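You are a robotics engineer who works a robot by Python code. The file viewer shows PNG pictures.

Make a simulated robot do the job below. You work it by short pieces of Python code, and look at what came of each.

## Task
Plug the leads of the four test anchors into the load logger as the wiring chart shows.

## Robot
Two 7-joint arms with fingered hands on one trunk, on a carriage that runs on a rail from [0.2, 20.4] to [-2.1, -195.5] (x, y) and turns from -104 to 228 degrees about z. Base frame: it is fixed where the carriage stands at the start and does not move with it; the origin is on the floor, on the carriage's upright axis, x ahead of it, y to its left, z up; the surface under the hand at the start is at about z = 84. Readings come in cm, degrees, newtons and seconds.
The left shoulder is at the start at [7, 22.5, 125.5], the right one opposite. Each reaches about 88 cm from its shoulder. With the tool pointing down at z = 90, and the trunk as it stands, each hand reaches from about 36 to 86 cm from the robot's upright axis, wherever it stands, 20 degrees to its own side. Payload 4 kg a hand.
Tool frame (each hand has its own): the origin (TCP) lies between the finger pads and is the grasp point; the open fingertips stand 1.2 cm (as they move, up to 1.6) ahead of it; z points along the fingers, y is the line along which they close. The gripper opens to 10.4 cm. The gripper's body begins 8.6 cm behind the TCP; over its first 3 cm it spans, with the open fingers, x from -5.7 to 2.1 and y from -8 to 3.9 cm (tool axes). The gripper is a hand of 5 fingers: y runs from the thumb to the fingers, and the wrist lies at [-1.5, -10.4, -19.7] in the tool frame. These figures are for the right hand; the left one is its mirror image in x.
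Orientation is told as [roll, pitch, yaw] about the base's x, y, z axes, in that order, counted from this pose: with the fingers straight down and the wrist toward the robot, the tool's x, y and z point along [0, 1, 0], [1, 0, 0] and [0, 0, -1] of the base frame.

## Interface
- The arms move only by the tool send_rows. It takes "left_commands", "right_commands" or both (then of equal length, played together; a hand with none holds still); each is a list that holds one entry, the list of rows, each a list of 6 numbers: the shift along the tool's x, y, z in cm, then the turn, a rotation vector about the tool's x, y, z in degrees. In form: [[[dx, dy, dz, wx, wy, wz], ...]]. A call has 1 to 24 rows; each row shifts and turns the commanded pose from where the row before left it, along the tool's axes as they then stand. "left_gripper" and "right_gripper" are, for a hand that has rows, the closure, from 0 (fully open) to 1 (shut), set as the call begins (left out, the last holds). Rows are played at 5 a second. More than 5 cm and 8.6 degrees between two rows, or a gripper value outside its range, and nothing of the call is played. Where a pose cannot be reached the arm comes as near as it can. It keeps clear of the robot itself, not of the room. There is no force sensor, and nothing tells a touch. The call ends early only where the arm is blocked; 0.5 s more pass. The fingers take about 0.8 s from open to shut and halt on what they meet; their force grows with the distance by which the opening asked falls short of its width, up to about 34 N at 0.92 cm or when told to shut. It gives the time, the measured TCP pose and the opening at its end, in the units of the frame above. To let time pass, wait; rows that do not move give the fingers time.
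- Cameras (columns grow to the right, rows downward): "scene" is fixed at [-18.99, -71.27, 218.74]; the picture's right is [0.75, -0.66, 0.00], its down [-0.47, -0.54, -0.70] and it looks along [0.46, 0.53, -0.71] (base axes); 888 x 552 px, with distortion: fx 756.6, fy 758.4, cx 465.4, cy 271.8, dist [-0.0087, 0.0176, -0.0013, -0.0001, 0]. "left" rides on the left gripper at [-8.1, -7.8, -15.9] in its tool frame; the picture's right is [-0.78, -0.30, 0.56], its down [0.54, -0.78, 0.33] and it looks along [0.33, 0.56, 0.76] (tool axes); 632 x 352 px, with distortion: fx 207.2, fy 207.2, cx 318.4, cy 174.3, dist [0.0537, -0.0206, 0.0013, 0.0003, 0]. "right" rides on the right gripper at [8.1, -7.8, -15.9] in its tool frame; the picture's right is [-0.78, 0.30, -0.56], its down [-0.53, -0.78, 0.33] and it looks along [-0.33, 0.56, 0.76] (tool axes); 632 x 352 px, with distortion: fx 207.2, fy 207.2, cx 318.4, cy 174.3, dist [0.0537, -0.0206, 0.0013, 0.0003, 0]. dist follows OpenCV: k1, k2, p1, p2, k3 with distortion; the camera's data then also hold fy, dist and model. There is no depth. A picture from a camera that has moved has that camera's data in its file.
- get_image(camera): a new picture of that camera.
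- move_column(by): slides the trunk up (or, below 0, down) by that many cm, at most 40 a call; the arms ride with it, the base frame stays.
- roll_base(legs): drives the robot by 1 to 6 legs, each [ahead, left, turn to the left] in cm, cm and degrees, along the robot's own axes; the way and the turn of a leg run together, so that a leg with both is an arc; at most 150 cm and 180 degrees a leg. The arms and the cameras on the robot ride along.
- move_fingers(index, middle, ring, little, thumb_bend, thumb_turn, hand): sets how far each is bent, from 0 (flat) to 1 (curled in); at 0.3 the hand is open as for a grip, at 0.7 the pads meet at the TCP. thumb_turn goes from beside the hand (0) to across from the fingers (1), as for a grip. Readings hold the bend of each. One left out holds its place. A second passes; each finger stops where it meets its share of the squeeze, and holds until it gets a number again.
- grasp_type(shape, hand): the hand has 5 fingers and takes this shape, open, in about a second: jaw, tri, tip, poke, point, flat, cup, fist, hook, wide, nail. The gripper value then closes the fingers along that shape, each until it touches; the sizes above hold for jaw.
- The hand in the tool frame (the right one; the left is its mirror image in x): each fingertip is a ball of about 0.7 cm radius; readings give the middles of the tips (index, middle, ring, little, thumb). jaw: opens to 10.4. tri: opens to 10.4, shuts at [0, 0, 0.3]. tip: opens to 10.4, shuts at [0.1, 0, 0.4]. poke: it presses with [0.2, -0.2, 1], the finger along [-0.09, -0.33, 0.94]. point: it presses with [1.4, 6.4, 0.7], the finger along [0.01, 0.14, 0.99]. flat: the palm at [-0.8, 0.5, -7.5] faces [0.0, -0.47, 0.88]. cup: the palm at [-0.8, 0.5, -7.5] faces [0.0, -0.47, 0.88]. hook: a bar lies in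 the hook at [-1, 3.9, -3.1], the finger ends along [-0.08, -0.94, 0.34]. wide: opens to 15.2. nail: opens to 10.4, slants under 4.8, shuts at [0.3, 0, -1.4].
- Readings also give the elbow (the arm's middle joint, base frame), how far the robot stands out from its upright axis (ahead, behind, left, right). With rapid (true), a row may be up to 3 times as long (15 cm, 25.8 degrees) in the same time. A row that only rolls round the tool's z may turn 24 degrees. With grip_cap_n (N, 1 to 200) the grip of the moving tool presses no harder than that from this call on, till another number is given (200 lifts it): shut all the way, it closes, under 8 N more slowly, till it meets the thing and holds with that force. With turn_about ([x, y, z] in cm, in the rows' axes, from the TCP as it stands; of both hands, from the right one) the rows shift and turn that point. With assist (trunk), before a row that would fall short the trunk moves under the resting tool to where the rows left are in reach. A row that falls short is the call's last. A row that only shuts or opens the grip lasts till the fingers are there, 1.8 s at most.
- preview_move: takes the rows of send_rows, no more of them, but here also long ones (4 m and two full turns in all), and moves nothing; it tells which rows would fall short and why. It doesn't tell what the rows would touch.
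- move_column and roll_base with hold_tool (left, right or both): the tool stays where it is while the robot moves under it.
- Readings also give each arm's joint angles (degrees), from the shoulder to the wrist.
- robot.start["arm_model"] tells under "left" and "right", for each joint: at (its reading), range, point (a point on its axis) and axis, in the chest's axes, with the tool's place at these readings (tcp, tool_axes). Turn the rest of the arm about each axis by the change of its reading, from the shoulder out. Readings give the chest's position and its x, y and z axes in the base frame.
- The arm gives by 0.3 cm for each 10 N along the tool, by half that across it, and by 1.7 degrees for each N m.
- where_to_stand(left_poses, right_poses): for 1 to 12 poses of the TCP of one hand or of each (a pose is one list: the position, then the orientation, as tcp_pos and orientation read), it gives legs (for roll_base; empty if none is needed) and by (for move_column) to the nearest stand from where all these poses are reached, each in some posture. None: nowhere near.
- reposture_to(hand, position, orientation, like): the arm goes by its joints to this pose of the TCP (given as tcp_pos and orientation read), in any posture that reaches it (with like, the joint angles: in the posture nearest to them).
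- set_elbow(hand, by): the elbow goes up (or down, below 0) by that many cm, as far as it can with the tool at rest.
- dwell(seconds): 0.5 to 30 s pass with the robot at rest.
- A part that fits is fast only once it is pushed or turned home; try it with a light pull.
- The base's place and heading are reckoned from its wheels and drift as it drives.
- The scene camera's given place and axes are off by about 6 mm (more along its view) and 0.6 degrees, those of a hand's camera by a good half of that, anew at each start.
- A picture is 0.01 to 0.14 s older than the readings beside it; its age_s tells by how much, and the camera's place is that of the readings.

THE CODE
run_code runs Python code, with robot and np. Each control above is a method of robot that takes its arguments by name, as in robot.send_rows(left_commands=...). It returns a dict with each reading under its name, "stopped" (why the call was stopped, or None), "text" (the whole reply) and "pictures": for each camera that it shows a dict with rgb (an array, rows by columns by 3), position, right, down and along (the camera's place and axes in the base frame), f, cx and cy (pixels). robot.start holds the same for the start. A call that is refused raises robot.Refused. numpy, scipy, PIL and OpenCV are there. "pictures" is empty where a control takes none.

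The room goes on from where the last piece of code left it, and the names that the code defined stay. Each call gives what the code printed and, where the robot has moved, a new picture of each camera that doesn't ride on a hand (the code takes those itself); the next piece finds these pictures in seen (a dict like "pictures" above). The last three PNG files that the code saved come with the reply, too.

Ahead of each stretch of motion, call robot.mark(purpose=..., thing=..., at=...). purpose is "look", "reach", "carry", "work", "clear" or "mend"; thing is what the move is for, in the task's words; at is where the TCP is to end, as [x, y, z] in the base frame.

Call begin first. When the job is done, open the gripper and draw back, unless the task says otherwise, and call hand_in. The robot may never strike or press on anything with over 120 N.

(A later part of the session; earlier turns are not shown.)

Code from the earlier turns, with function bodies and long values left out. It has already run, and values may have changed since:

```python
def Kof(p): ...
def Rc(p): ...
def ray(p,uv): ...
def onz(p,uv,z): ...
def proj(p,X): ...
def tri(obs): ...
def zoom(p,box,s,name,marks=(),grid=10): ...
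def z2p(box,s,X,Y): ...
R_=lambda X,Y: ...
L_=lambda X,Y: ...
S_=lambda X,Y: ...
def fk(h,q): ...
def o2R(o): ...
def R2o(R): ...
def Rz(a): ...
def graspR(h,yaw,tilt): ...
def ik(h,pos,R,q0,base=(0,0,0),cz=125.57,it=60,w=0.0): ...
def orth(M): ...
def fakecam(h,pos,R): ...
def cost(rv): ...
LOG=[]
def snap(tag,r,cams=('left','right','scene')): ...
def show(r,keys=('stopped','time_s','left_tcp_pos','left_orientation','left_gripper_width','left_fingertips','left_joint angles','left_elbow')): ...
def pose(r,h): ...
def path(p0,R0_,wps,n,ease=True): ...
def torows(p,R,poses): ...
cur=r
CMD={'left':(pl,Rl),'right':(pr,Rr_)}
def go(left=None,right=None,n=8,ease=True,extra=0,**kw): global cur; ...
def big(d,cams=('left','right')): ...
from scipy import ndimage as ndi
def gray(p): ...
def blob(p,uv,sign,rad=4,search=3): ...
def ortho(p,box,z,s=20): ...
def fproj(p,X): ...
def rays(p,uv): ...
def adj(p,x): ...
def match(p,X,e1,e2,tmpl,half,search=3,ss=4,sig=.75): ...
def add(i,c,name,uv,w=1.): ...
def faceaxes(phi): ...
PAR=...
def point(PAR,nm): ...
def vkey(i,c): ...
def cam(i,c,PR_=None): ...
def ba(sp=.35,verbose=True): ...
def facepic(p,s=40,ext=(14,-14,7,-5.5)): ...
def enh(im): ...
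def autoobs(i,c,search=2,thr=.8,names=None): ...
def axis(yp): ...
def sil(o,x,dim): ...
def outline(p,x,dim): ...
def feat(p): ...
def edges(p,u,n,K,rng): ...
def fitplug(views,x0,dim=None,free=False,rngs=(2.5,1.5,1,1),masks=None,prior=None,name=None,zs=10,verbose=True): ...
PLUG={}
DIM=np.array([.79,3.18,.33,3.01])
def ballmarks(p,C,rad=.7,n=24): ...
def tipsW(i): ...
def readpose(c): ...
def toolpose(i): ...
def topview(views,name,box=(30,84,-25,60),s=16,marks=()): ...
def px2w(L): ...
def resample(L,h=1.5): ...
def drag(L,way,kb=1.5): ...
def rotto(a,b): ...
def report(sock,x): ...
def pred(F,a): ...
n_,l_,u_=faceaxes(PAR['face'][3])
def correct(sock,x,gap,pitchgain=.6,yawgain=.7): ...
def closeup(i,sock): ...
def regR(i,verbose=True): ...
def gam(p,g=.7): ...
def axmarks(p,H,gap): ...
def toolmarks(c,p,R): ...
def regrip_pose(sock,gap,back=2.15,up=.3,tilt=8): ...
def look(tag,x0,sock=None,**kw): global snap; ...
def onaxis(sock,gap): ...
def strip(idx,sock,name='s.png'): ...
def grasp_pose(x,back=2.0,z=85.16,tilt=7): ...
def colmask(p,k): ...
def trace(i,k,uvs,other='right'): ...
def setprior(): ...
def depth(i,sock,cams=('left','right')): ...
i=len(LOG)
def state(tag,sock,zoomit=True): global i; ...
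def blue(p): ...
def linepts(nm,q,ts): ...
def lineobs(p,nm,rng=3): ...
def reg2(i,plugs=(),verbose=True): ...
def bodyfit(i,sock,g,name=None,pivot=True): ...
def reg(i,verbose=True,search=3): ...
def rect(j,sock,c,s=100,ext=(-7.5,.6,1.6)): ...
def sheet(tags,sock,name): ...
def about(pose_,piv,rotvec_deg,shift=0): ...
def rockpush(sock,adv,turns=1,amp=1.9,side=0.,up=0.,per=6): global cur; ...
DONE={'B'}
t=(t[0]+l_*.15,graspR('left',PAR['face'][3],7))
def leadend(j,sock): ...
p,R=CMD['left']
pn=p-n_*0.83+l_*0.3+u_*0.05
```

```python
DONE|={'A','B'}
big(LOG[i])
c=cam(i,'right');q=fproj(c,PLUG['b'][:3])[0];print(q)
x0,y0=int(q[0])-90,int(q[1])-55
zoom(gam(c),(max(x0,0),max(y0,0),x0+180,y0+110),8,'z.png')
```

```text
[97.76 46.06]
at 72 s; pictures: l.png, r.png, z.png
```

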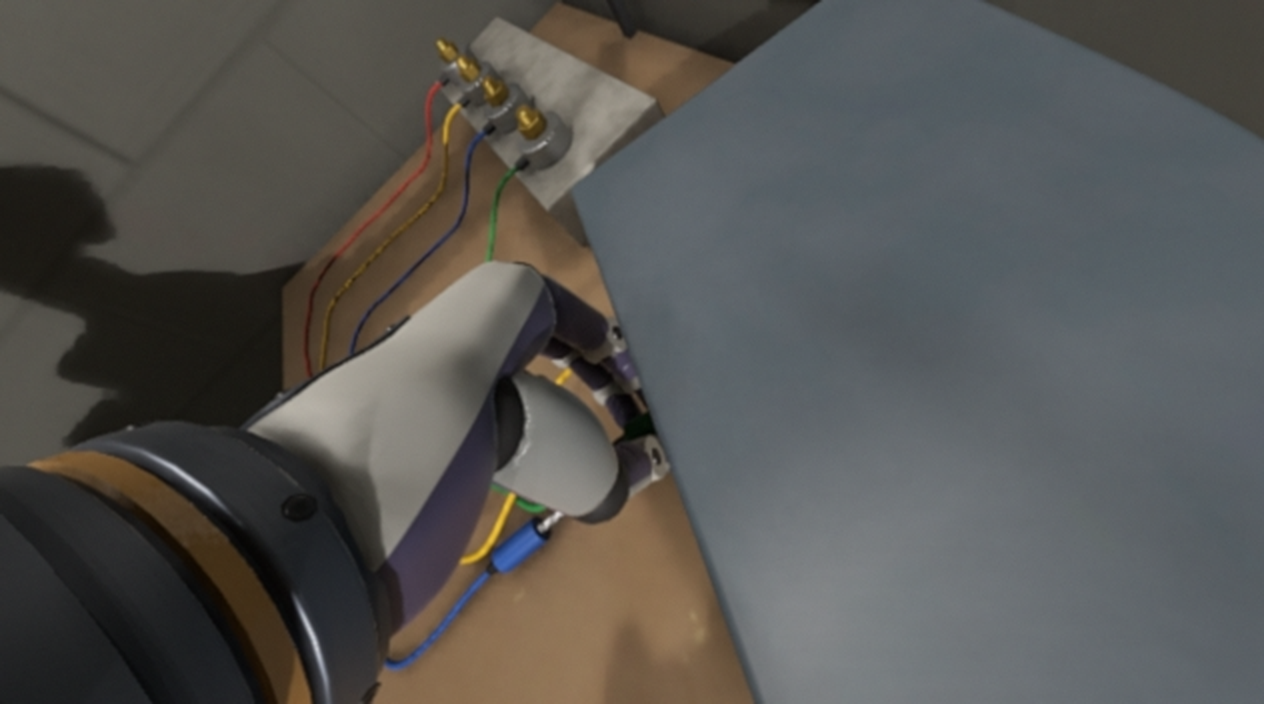

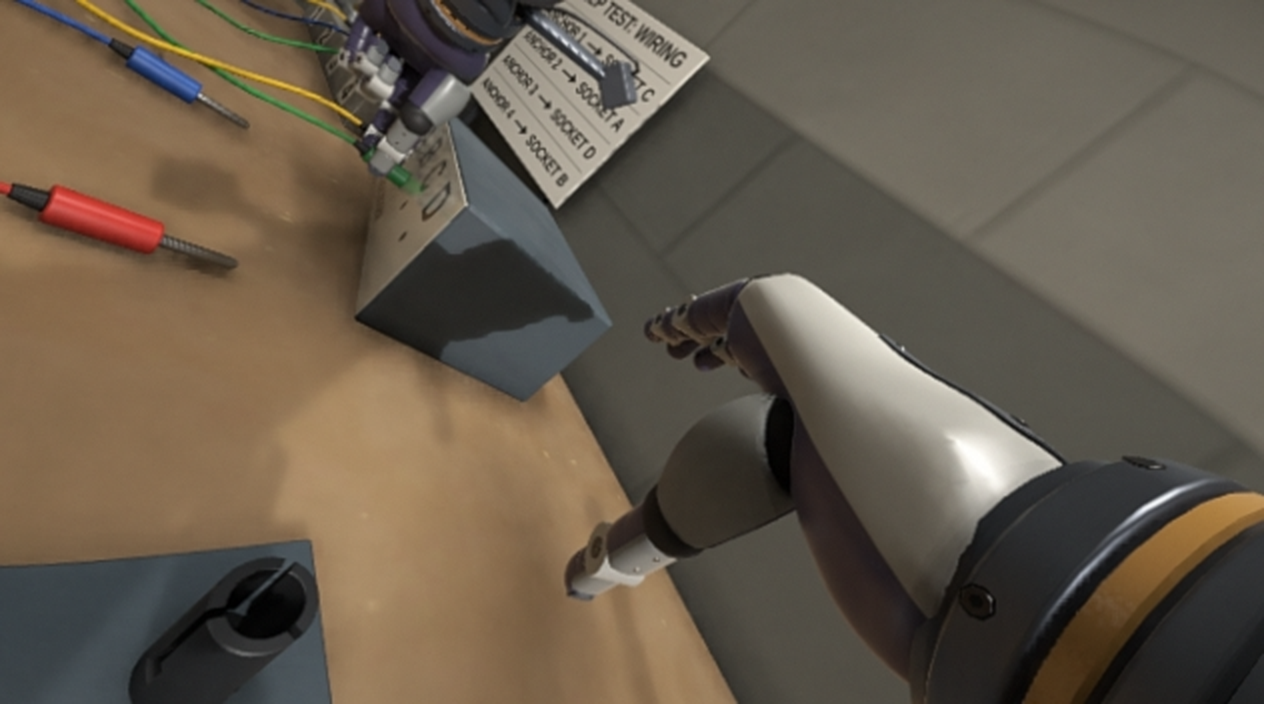

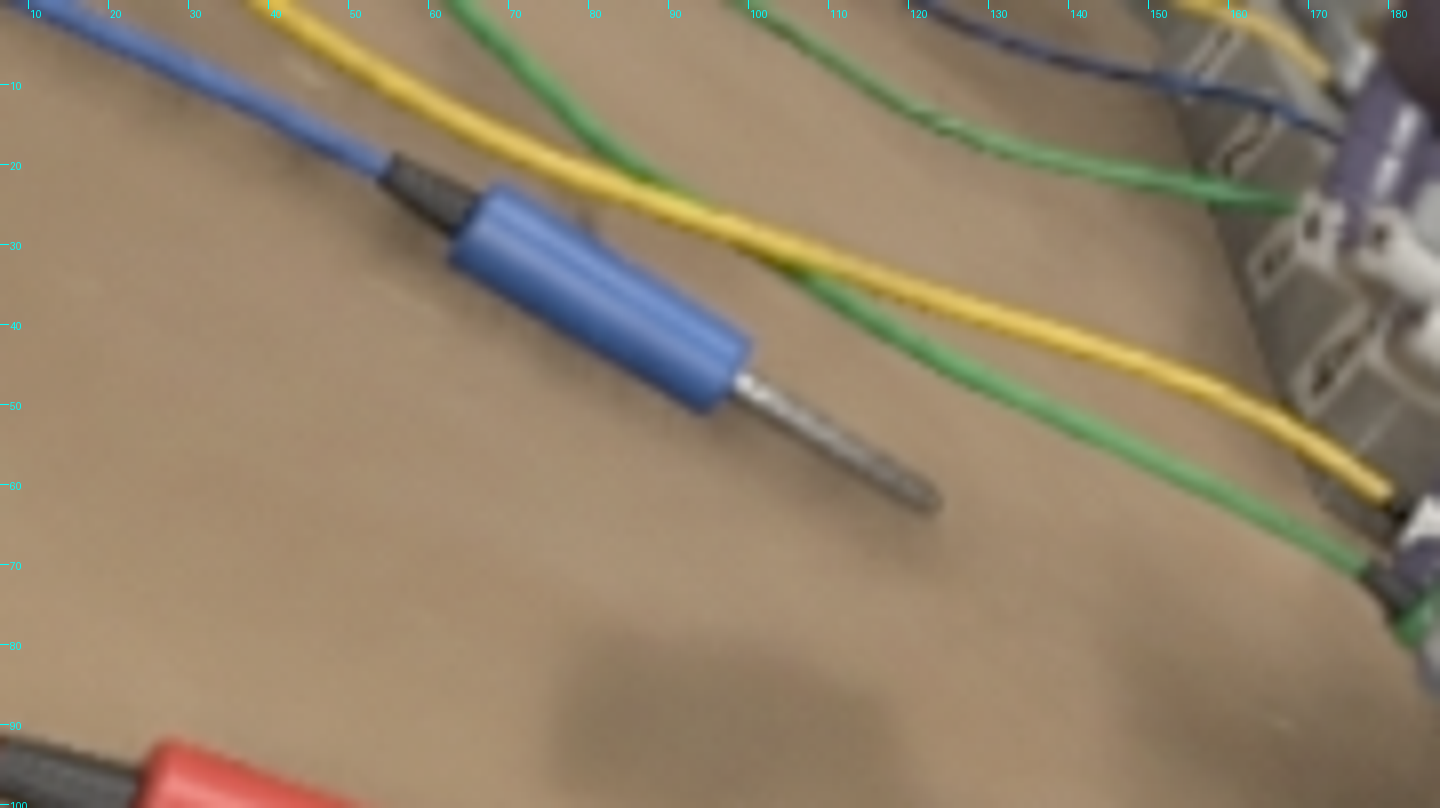

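```python
xb=fitplug([cam(i,'left'),cam(i,'right')],PLUG['b'],name='f.png')
c=cam(i,'left');q=fproj(c,PLUG['b'][:3])[0];print(q)
zoom(gam(c),(215,225,305,300),12,'z.png',grid=5)
print(cur['left_fingertips'])
```

```text
plug [56.84  2.29 84.77 -5.74  0.25] sd [0.01 0.02 0.01 0.53 0.31] n 108 med 0.19418458008200823
[270.03 261.63]
[[-0.82, 0.59, 0.44], [0.92, 0.55, 0.37], [2.48, -0.39, -6.49], [3.7, -0.49, -6.97], [0.04, -1.82, 0.17]]
at 72 s; pictures: f.png, z.png
```

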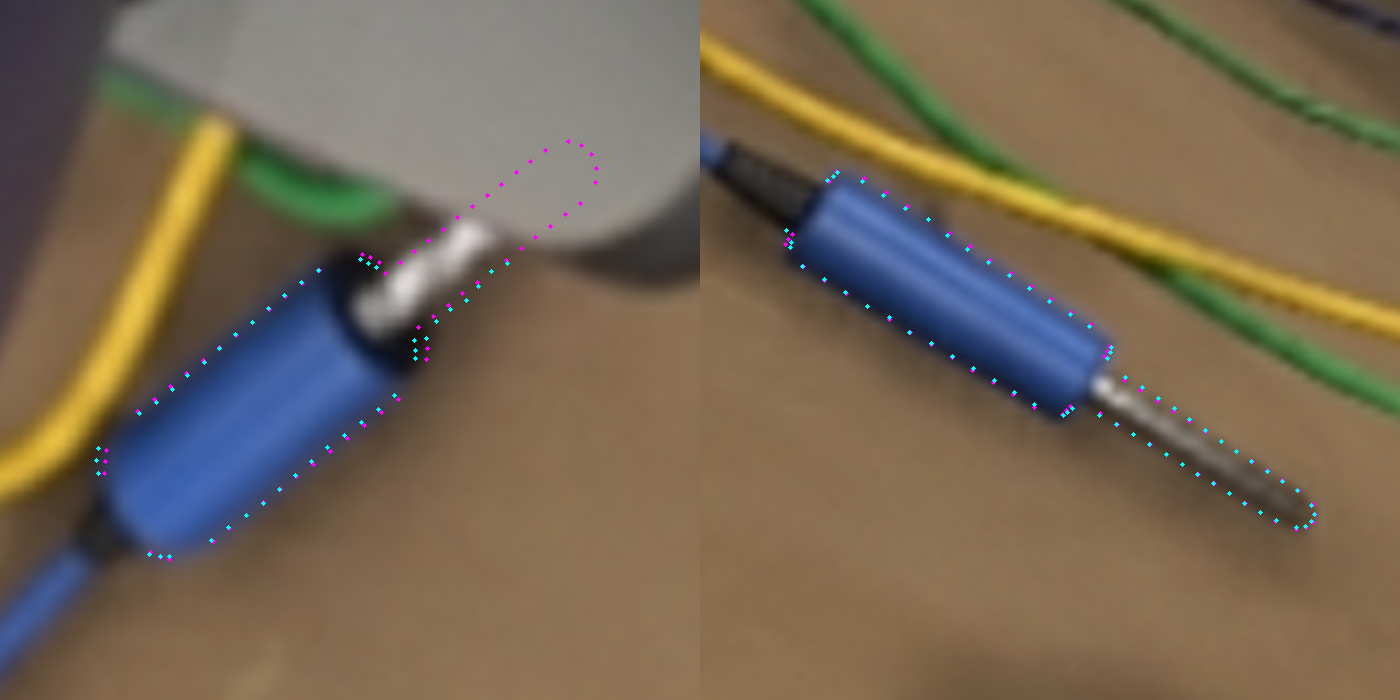

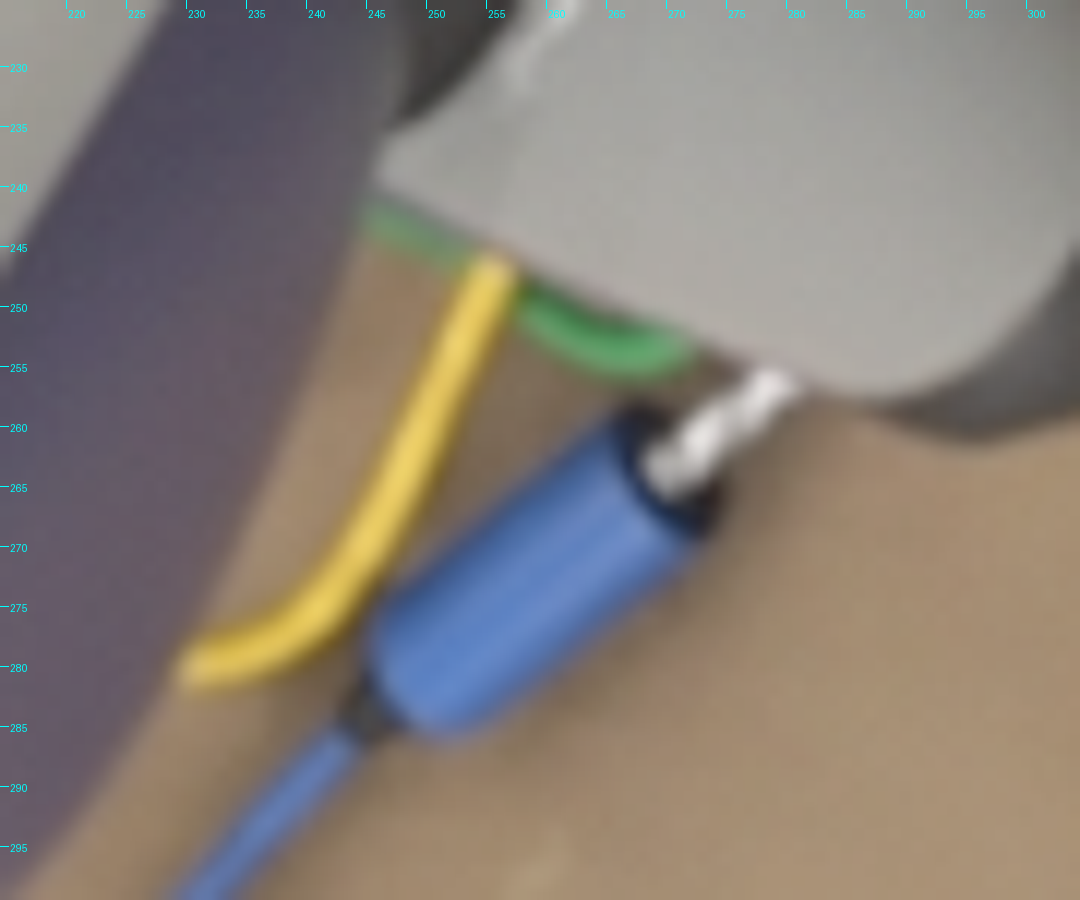

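```python
PLUG['b']=xb
Y=trace(i,'y',[(255.5,247),(252,254),(249,261),(246,268),(241,275.5),(236,278.7),(231,280)])
G=trace(i,'g',[(246,242.5),(251,245.5),(259,250.5),(263,253),(267,254),(271,253)])
print(trace(i,'b',[(242,287),(237,292.5),(231,299)]))
```

```text
(255.5, 247) [56.83  4.56 86.2 ] 0.108 if on bench [55.46  5.95 84.15]
(252, 254) [56.    4.24 86.1 ] 0.061 if on bench [54.63  5.53 84.15]
(249, 261) [55.17  3.94 85.9 ] 0.061 if on bench [53.88  5.06 84.15]
(246, 268) [54.42  3.58 85.8 ] 0.064 if on bench [53.14  4.6  84.15]
(241, 275.5) [53.31  3.42 85.6 ] 0.062 if on bench [52.12  4.29 84.15]
(236, 278.7) [52.41  3.66 85.45] 0.071 if on bench [51.3   4.45 84.15]
(231, 280) [51.51  4.14 85.25] 0.08 if on bench [50.53  4.83 84.15]
(246, 242.5) [55.32  6.58 85.45] 0.088 if on bench [54.39  7.56 84.15]
(251, 245.5) [54.93  6.62 84.15] -0.058 if on bench [54.93  6.62 84.15]
(259, 250.5) [57.31  3.64 86.55] 0.11 if on bench [55.74  5.18 84.15]
(263, 253) [57.84  2.85 86.85] 0.124 if on bench [56.12  4.5  84.15]
(267, 254) [58.43  2.23 87.15] 0.142 if on bench [56.58  3.99 84.15]
(271, 253) [59.02  1.86 87.35] 0.147 if on bench [57.13  3.7  84.15]
(242, 287) [52.07  2.81 84.5 ] 0.107 if on bench [51.78  3.   84.15]
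(237, 292.5) [51.15  2.75 84.45] 0.111 if on bench [50.88  2.91 84.15]
(231, 299) [49.91  2.77 84.25] 0.118 if on bench [49.81  2.83 84.15]
[array([52.07,  2.81, 84.5 ]), array([51.15,  2.75, 84.45]), array([49.91,  2.77, 84.25])]
at 72 s; pictures: none, as the robot has not moved
```

```python
for j in (4,5,6,7,8,9,21,22,32,33,40):
    print(LOG[j]['tag'],LOG[j]['r']['left_gripper_width'],[LOG[j]['r']['left_fingertips'][k] for k in (0,1,4)],tipsW(j).round(2).tolist())
gp,gR=grasp_pose(xb,back=2.0,z=85.2,tilt=7);print(gp)
p,R=CMD['left']
ab=axis([xb[3],0]);lb=np.array([-ab[1],ab[0],0])
W=[(p+u_*2.5-n_*.6,R),(np.r_[61.5,0.9,92.3],R),(gp-lb*1.7+u_*5.2+ab*.6,gR),(gp-lb*1.7+u_*3.6,gR)]
r=robot.preview_move(left_commands=[torows(p,R,path(p,R,W,12))]);print(r['text'])
```

```text
at_blue 3.31 [[-0.91, 2.36, 0.35], [0.88, 2.4, 0.3], [0.0, -2.56, 0.29]] [[56.15, 4.95, 85.24], [54.39, 5.09, 84.91], [54.98, 0.09, 85.09]]
at_blue2 3.31 [[-0.91, 2.36, 0.35], [0.88, 2.4, 0.3], [0.0, -2.56, 0.29]] [[56.15, 4.95, 85.23], [54.4, 5.09, 84.9], [54.98, 0.09, 85.08]]
low_blue 3.31 [[-0.91, 2.36, 0.35], [0.89, 2.36, 0.31], [0.0, -2.56, 0.29]] [[56.18, 5.09, 85.16], [54.42, 5.19, 84.81], [55.01, 0.23, 84.99]]
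grip_blue 1.36 [[-0.81, 1.21, 0.42], [0.8, 1.11, 0.4], [-0.01, -1.86, 0.29]] [[56.0, 4.12, 85.14], [54.42, 4.11, 84.81], [55.02, 1.1, 85.06]]
at_green 3.54 [[-0.79, 2.41, 0.44], [0.78, 2.38, 0.26], [0.09, -2.5, 0.3]] [[54.4, 12.47, 85.11], [52.82, 12.49, 84.96], [53.36, 7.59, 85.05]]
grip_green 1.29 [[-0.86, 1.06, 0.41], [0.78, 1.04, 0.24], [-0.18, -1.39, 0.22]] [[54.4, 11.11, 85.15], [52.77, 11.14, 84.97], [53.63, 8.68, 85.19]]
at_yellow 3.22 [[-0.93, 2.24, 0.39], [0.85, 2.22, 0.35], [-0.02, -2.45, 0.25]] [[55.8, -1.0, 85.0], [54.03, -1.06, 84.81], [54.98, -5.71, 85.04]]
grip_yellow 1.06 [[-0.89, 0.99, 0.59], [0.9, 1.23, 0.41], [0.01, -1.63, 0.36]] [[55.78, -2.26, 84.81], [53.98, -2.06, 84.76], [54.92, -4.9, 84.93]]
regrip_A 2.69 [[-0.79, 1.98, 0.41], [0.84, 2.01, 0.38], [0.0, -2.2, 0.26]] [[67.63, 8.06, 88.97], [66.08, 8.54, 88.79], [65.69, 4.27, 89.01]]
regrip_A2 0.3 [[-0.91, 0.73, 0.56], [0.87, 0.66, 0.41], [0.04, -1.73, 0.27]] [[67.4, 6.99, 88.84], [65.66, 7.41, 88.76], [65.77, 4.89, 89.0]]
regrip_B3 3.13 [[-0.8, 2.17, 0.44], [0.88, 2.21, 0.47], [-0.02, -2.22, 0.24]] [[66.9, 2.59, 88.95], [65.32, 3.09, 88.72], [64.92, -1.41, 89.05]]
[54.86  3.   85.07]
every row is in reach
left fingertips at the last pose, as now bent (base frame): [[55.5, 1.7, 88.5], [53.8, 1.9, 88.3], [51.2, 1.2, 94.9], [50.0, 1.2, 95.3], [54.4, -0.6, 88.6]]
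at 72 s; pictures: scene
```

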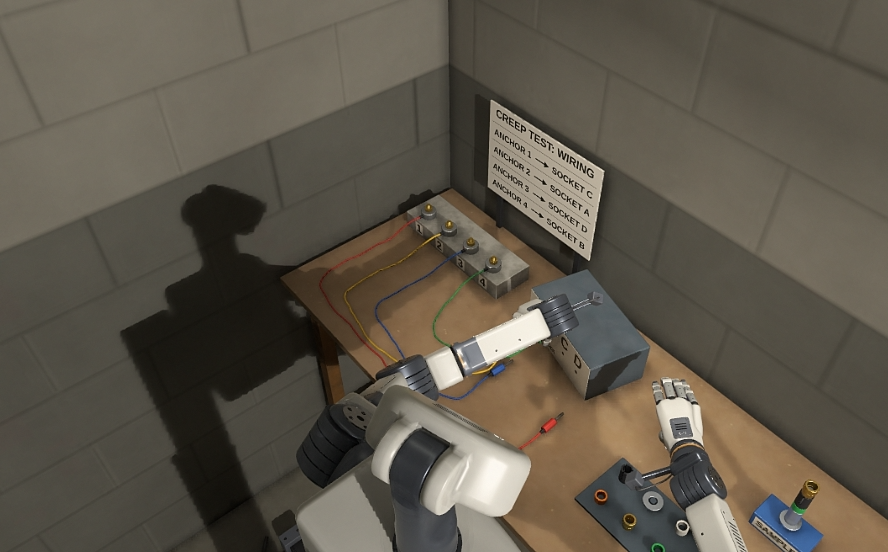

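```python
p,R=CMD['left']
robot.mark(purpose='clear',thing='green lead plug in socket B',at=[float(v) for v in p+u_*2.5-n_*.6])
go(left=[(p+n_*.08,R)],n=1,extra=1,left_gripper=0.72)
hv=gp-lb*2.3+u_*2.1
robot.mark(purpose='reach',thing='blue lead plug (anchor 3)',at=[float(v) for v in hv])
W=[(p+u_*2.5-n_*.5,R),(np.r_[61.5,0.8,92.2],R),(gp-lb*2.3+u_*5.3+ab*.5,gR),(hv,gR)]
go(left=W,n=12)
i=len(LOG);d=snap('over_blue',cur);regR(i);reg(i)
print(tipsW(i),toolpose(i)[0]-CMD['left'][0])
big(d,('left',))
c=cam(i,'right');q=fproj(c,PLUG['b'][:3])[0]
zoom(gam(c),(10,0,240,125),6,'z.png')
c=cam(i,'left');q=fproj(c,PLUG['b'][:3]-ab*1.5)[0].astype(int)
zoom(gam(c),(q[0]-55,q[1]-45,q[0]+55,q[1]+45),10,'z2.png',grid=5)
```

```text
left cmd [66.56  0.79 89.16] meas [66.44  0.62 89.3 ] diff [-0.12 -0.17  0.14] rot [ 0.19 -0.06 -0.08]
stopped None t 73.5 w 3.13 tips [[-0.93, 2.2, 0.34], [0.8, 2.19, 0.42], [2.49, -0.65, -5.6], [3.72, -0.87, -6.38], [0.07, -2.35, 0.34]] q [44.3, 28.4, -32.8, 69.9, 5.0, -92.0, 88.9] elb [29.08, -0.65, 104.83] [33.51, -73.46, 108.9]
left cmd [54.63  0.71 87.17] meas [54.43  0.61 87.39] diff [-0.2  -0.1   0.22] rot [ 0.21  0.08 -0.16]
stopped None t 76.3 w 3.13 tips [[-0.93, 2.2, 0.34], [0.8, 2.19, 0.42], [2.51, -0.76, -5.51], [3.63, -0.78, -6.26], [0.07, -2.35, 0.34]] q [26.5, 36.2, -28.3, 95.8, 5.1, -106.3, 102.2] elb [20.7, 3.83, 100.95] [33.72, -73.32, 108.83]
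right cam moved [-0.02  0.05  0.  ] [-0.04  0.02 -0.07] {'LB': 0.22, 'C': 0.26, 'D': 0.11, 'LD': 0.09, 's1': 0.42, 's2': 0.22, 's3': 0.48, 's4': 0.52, 's5': 0.14, 's6': 0.1, 's10': 0.27}
reg [ 0.16  0.09 -0.02 -0.01  0.12 -0.19] {'LA': 0.06, 'LB': 0.04, 'C': 0.25, 'LC': 0.18, 'D': 0.12, 's3': 0.55, 's4': 0.96, 's9': 0.28, 's10': 0.16}
[[55.82  2.57 87.15]
 [54.13  2.76 86.86]
 [54.29 -1.83 87.02]] [-0.03 -0.21  0.2 ]
at 76 s; pictures: scene, l.png, z.png, z2.png
```

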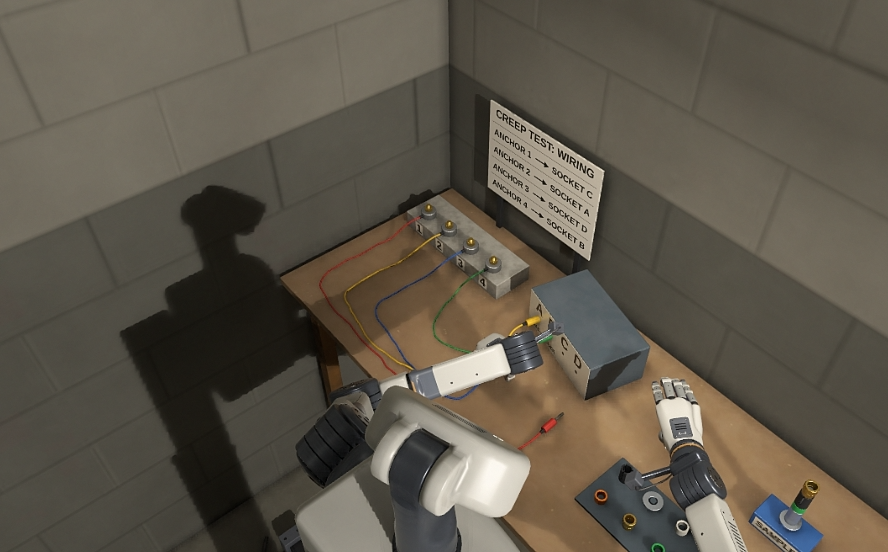

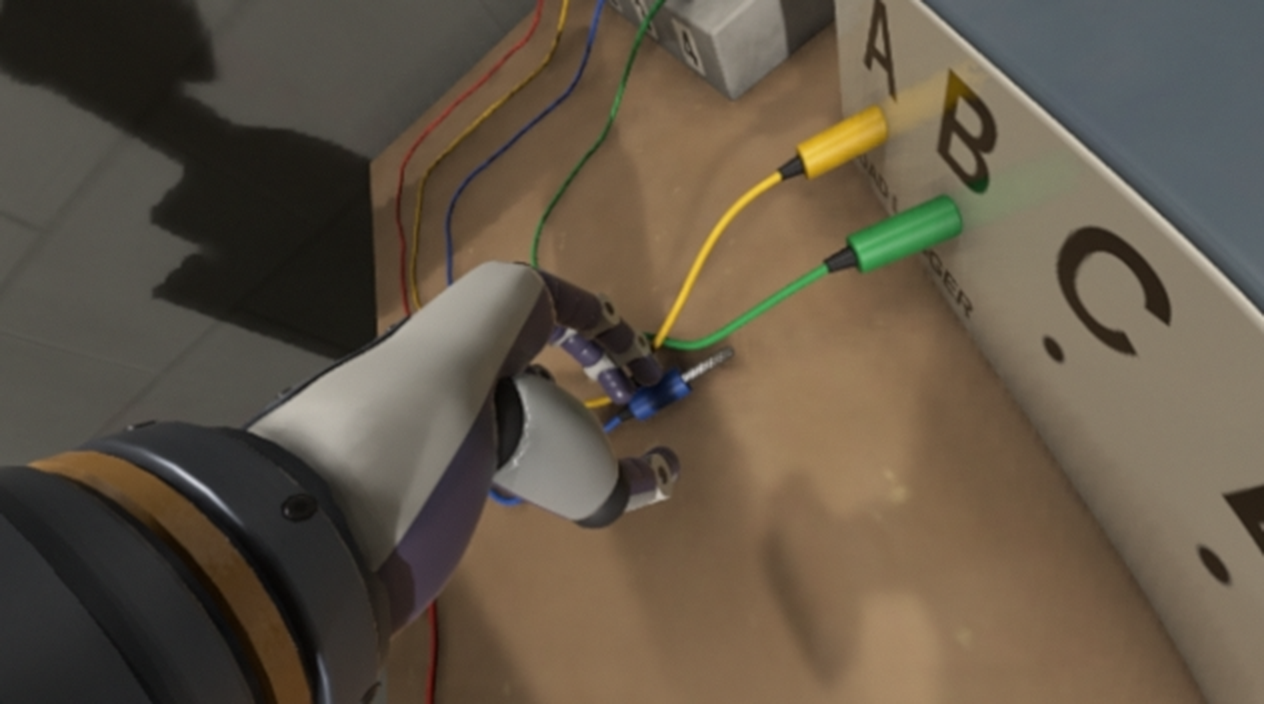

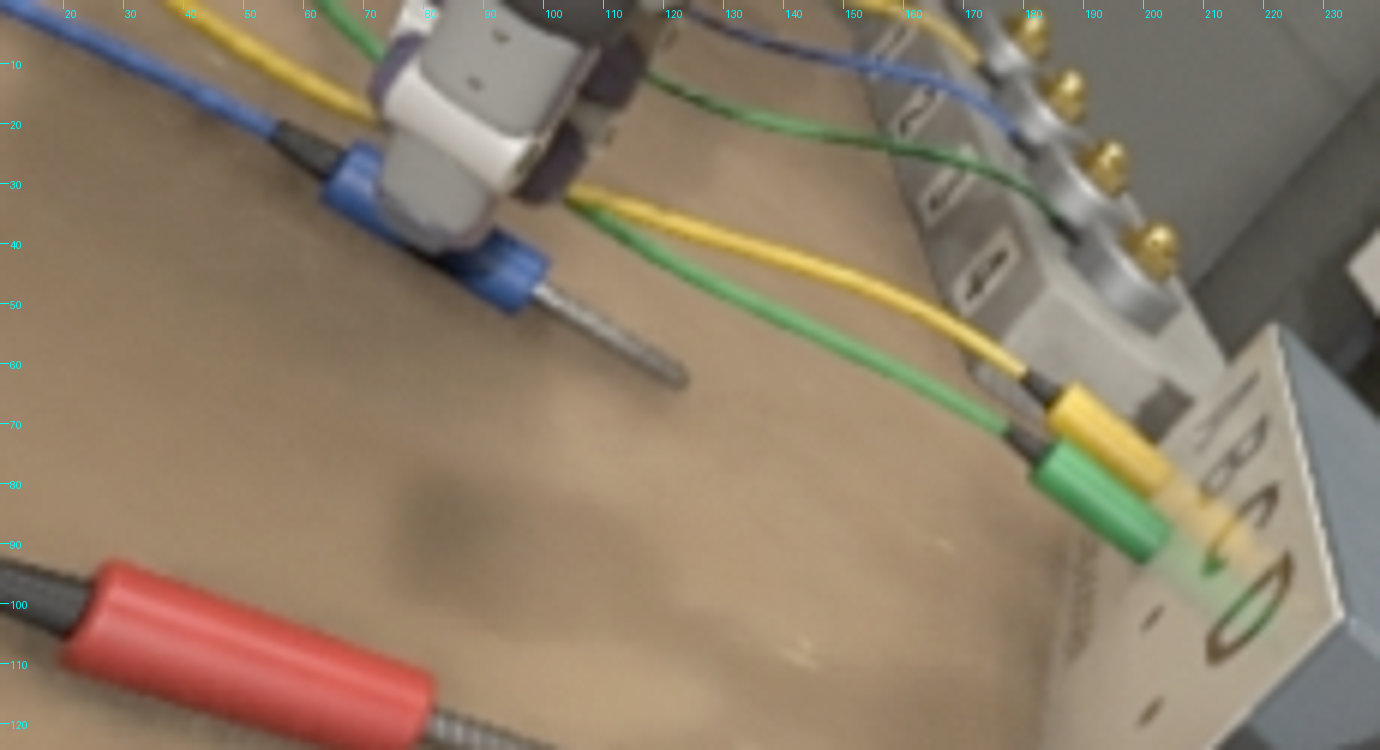

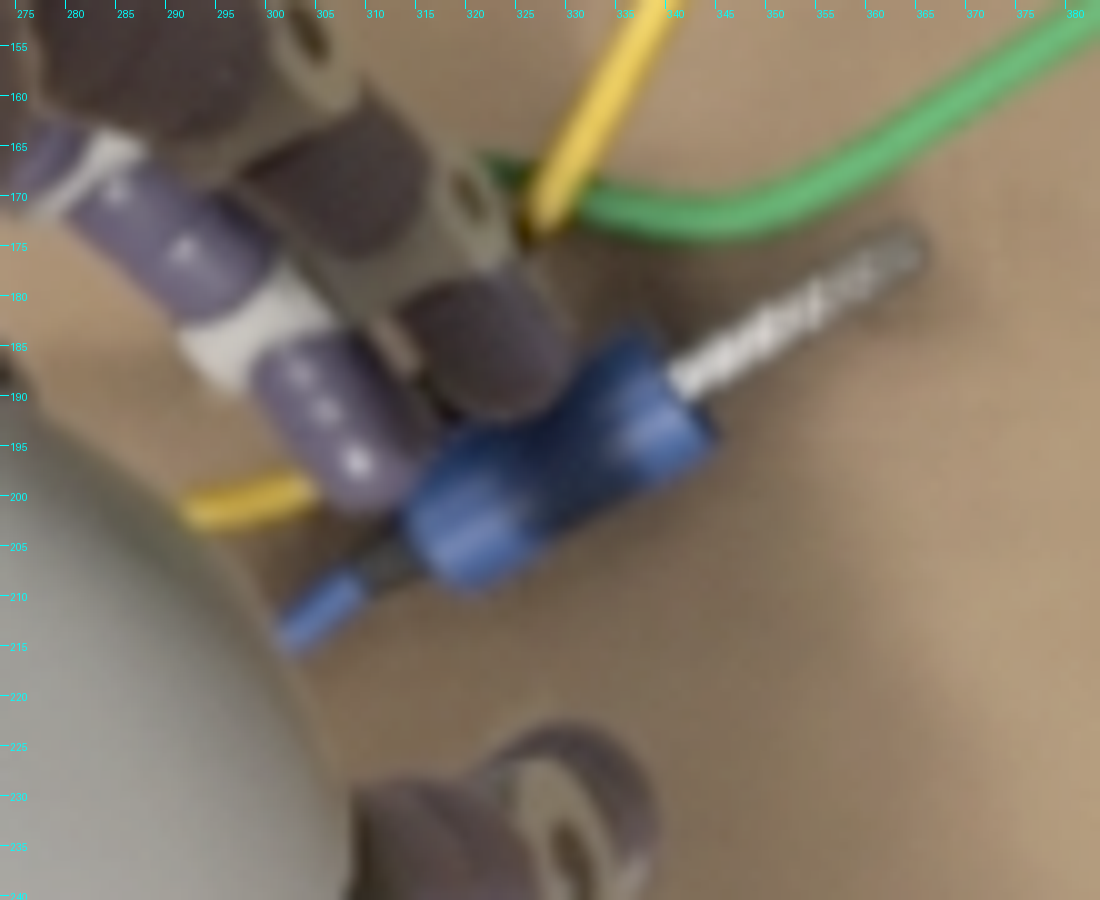

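```python
p,R=CMD['left']
W=[(p+lb*a_+u_*b_,R) for a_,b_ in ((0,-.55),(.65,-.78),(1.2,-1.2),(1.75,-1.7),(2.25,-2.14))]
robot.mark(purpose='reach',thing='blue lead plug (anchor 3)',at=[float(v) for v in W[-1][0]])
go(left=W,n=7,ease=False)
i=len(LOG);d=snap('at_blue3',cur);regR(i,False);reg(i,verbose=False)
print(tipsW(i),toolpose(i)[0]-CMD['left'][0])
c=cam(i,'right');zoom(gam(c),(10,0,160,90),8,'z.png')
c=cam(i,'left');q=fproj(c,PLUG['b'][:3]-ab*1.5)[0].astype(int)
zoom(gam(c),(q[0]-55,q[1]-45,q[0]+55,q[1]+45),10,'z2.png',grid=5,marks=outline(c,PLUG['b'],DIM)[0])
```

```text
left cmd [54.86  2.95 85.03] meas [54.78  2.64 85.37] diff [-0.08 -0.31  0.34] rot [ 0.27 -0.23 -0.06]
stopped None t 78.2 w 3.06 tips [[-0.91, 2.11, 0.43], [0.95, 1.83, 0.15], [2.51, -0.76, -5.51], [3.63, -0.78, -6.26], [0.07, -2.35, 0.34]] q [25.0, 37.1, -27.4, 92.3, 5.1, -101.2, 101.7] elb [19.85, 3.93, 101.44] [33.72, -73.32, 108.83]
[[56.05  4.55 85.07]
 [54.15  4.5  85.11]
 [54.54  0.24 85.02]] [-0.01 -0.38  0.34]
at 78 s; pictures: scene, z.png, z2.png
```

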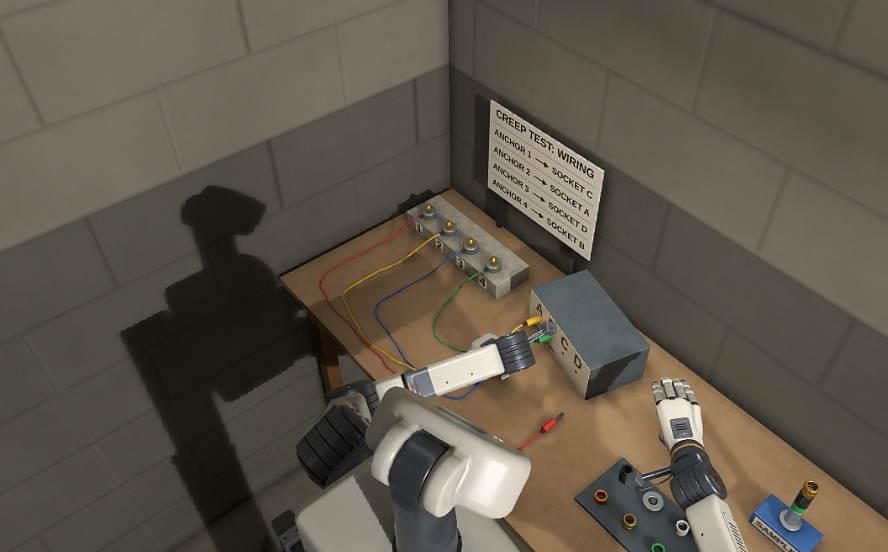

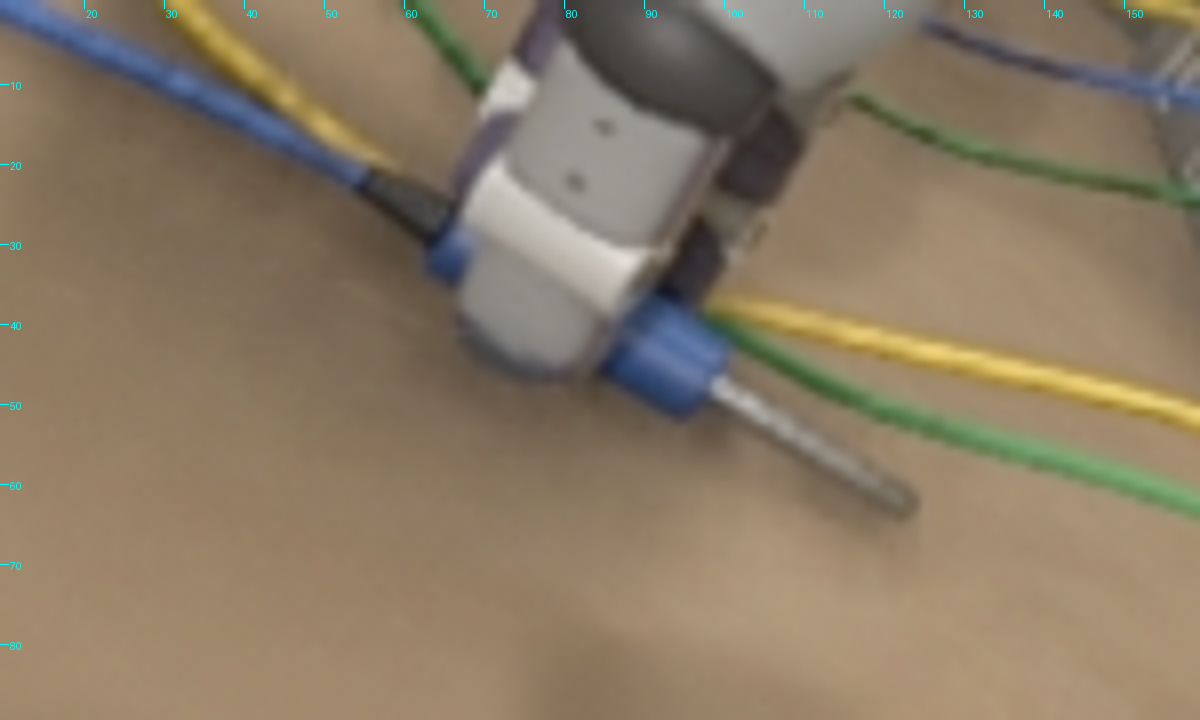

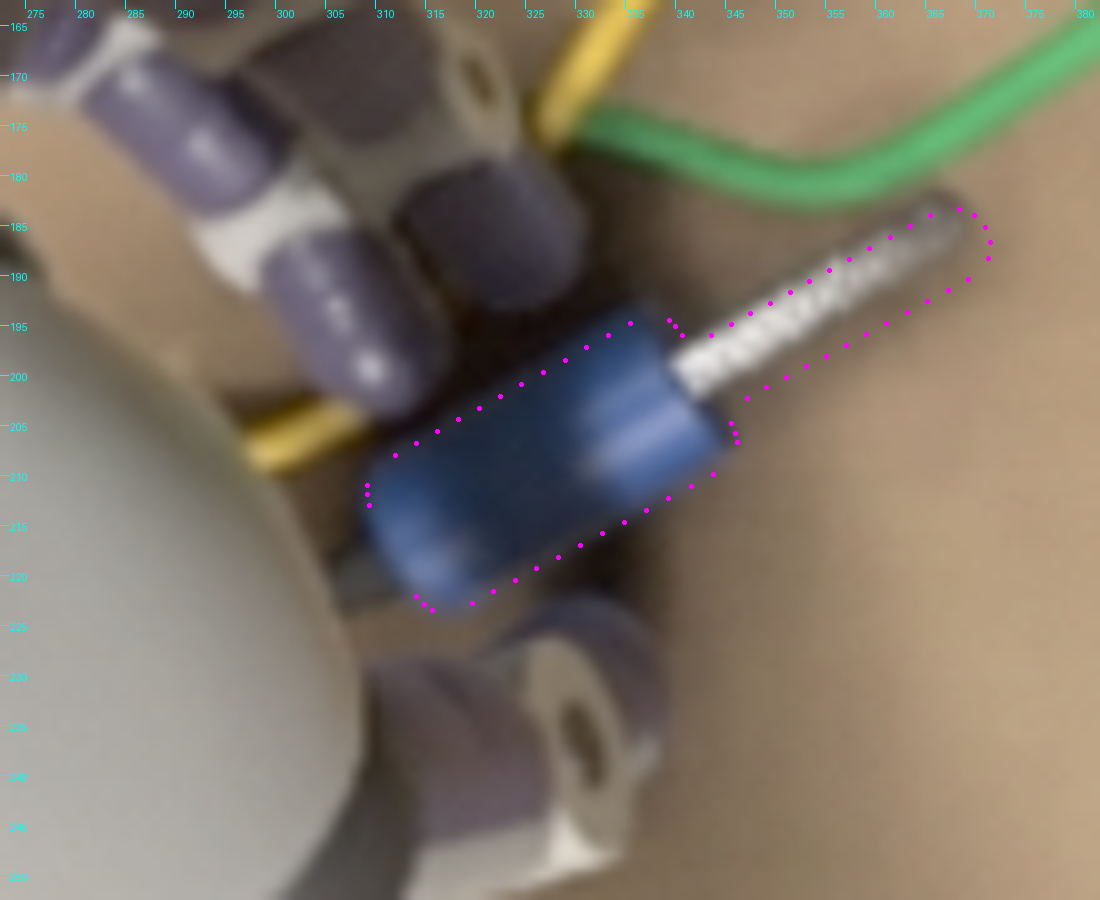

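```python
c=cam(i,'left')
for uv in [(298,208),(302,206),(306,204),(328,174),(331,169),(335,164)]:
    print(uv,[onz(c,uv,z).round(2).tolist() for z in (84.12,84.5,85,85.5)])
trace(i,'y',[(298,208),(302,206),(328,174),(331,169),(335,164)])
print(fproj(c,tipsW(i)))
tw=tipsW(i)
xb2=fitplug([c,cam(i,'right')],PLUG['b']+[0,.1,0,1.5,0],name='f.png',masks=[None,lambda u,K:(u[:,0]>66)&(u[:,0]<96)&(u[:,1]<47)],rngs=(2,1.5,1))
zoom(dict(rgb=(255*(c['rgb']/255.)**.5).astype(np.uint8)),(285,165,345,225),16,'z2.png',grid=5)
```

```text
(298, 208) [[52.23, 4.8, 84.12], [52.39, 4.57, 84.5], [52.6, 4.26, 85.0], [52.81, 3.96, 85.5]]
(302, 206) [[52.73, 4.72, 84.12], [52.88, 4.49, 84.5], [53.07, 4.19, 85.0], [53.27, 3.88, 85.5]]
(306, 204) [[53.23, 4.64, 84.12], [53.37, 4.41, 84.5], [53.55, 4.11, 85.0], [53.73, 3.81, 85.5]]
(328, 174) [[56.86, 6.13, 84.12], [56.92, 5.87, 84.5], [57.0, 5.53, 85.0], [57.08, 5.19, 85.5]]
(331, 169) [[57.41, 6.44, 84.12], [57.46, 6.17, 84.5], [57.53, 5.82, 85.0], [57.59, 5.47, 85.5]]
(335, 164) [[58.06, 6.67, 84.12], [58.09, 6.4, 84.5], [58.14, 6.04, 85.0], [58.19, 5.68, 85.5]]
(298, 208) [52.32  4.66 84.35] -0.006 if on bench [52.24  4.78 84.15]
(302, 206) [52.82  4.58 84.35] -0.065 if on bench [52.74  4.7  84.15]
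(328, 174) [57.01  5.5  85.05] -0.029 if on bench [56.86  6.11 84.15]
(331, 169) [57.54  5.75 85.1 ] 0.012 if on bench [57.41  6.42 84.15]
(335, 164) [58.18  5.79 85.35] 0.034 if on bench [58.06  6.64 84.15]
[[324.05 186.35]
 [308.8  197.29]
 [330.38 233.06]]
plug [56.8   2.44 84.8  -2.95 -2.73] sd [0.01 0.01 0.02 0.34 0.48] n 108 med 0.32571340675489563
at 78 s; pictures: f.png, z2.png
```

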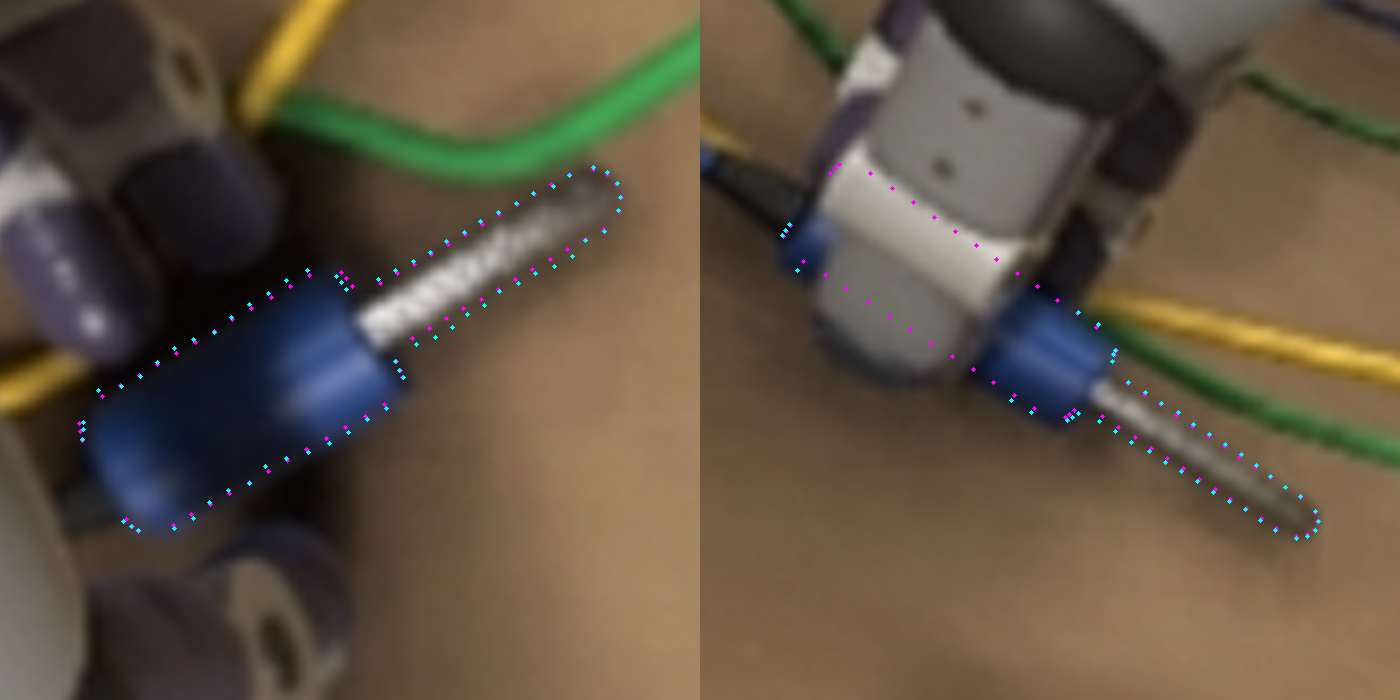

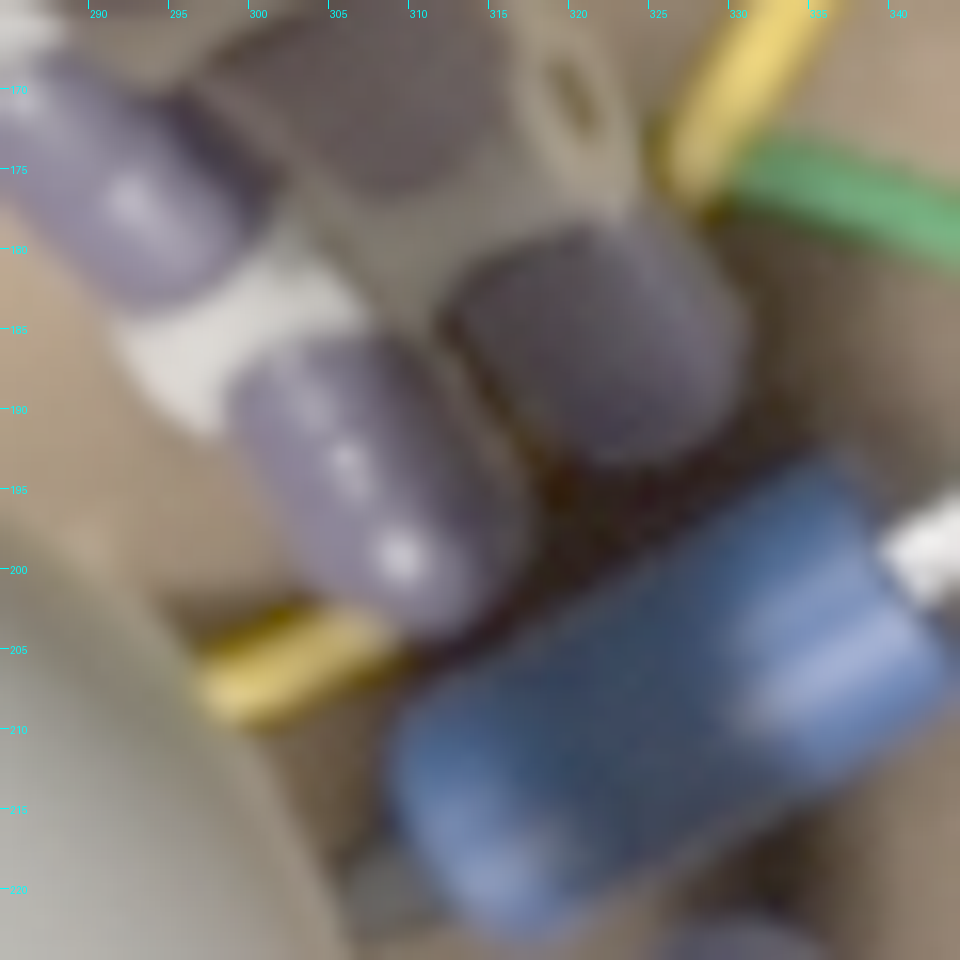

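```python
p,R=CMD['left']
robot.mark(purpose='reach',thing='blue lead plug (anchor 3)',at=[float(v) for v in p-lb*.15])
go(left=[(p-lb*.15,R)],n=1,left_gripper=1.0,grip_cap_n=12)
i=len(LOG);d=snap('grip_blue2',cur);regR(i,False);reg(i,verbose=False)
print(tipsW(i),toolpose(i)[0]-CMD['left'][0])
c=cam(i,'left')
for uv in [(298,208),(302,206),(306,204)]:
    print(uv,[onz(c,uv,z).round(2).tolist() for z in (84.12,)])
zoom(gam(cam(i,'right')),(10,0,160,90),8,'z.png')
zoom(dict(rgb=(255*(c['rgb']/255.)**.6).astype(np.uint8)),(280,160,380,245),11,'z2.png',grid=5)
```

```text
left cmd [54.84  2.8  85.03] meas [54.77  2.85 85.34] diff [-0.07  0.05  0.31] rot [ 0.48 -0.16 -0.16]
stopped None t 78.9 w 1.86 tips [[-0.94, 1.44, 0.38], [0.86, 1.52, 0.46], [2.51, -0.76, -5.51], [3.63, -0.78, -6.26], [-0.06, -1.71, 0.27]] q [25.0, 37.2, -27.4, 92.5, 4.9, -101.5, 101.7] elb [19.83, 3.92, 100.95] [33.72, -73.32, 108.83]
[[55.94  4.03 85.24]
 [54.18  4.32 84.93]
 [54.69  1.01 85.21]] [-0.05 -0.09  0.46]
(298, 208) [[52.12, 5.02, 84.12]]
(302, 206) [[52.62, 4.94, 84.12]]
(306, 204) [[53.13, 4.86, 84.12]]
at 79 s; pictures: scene, z.png, z2.png
```

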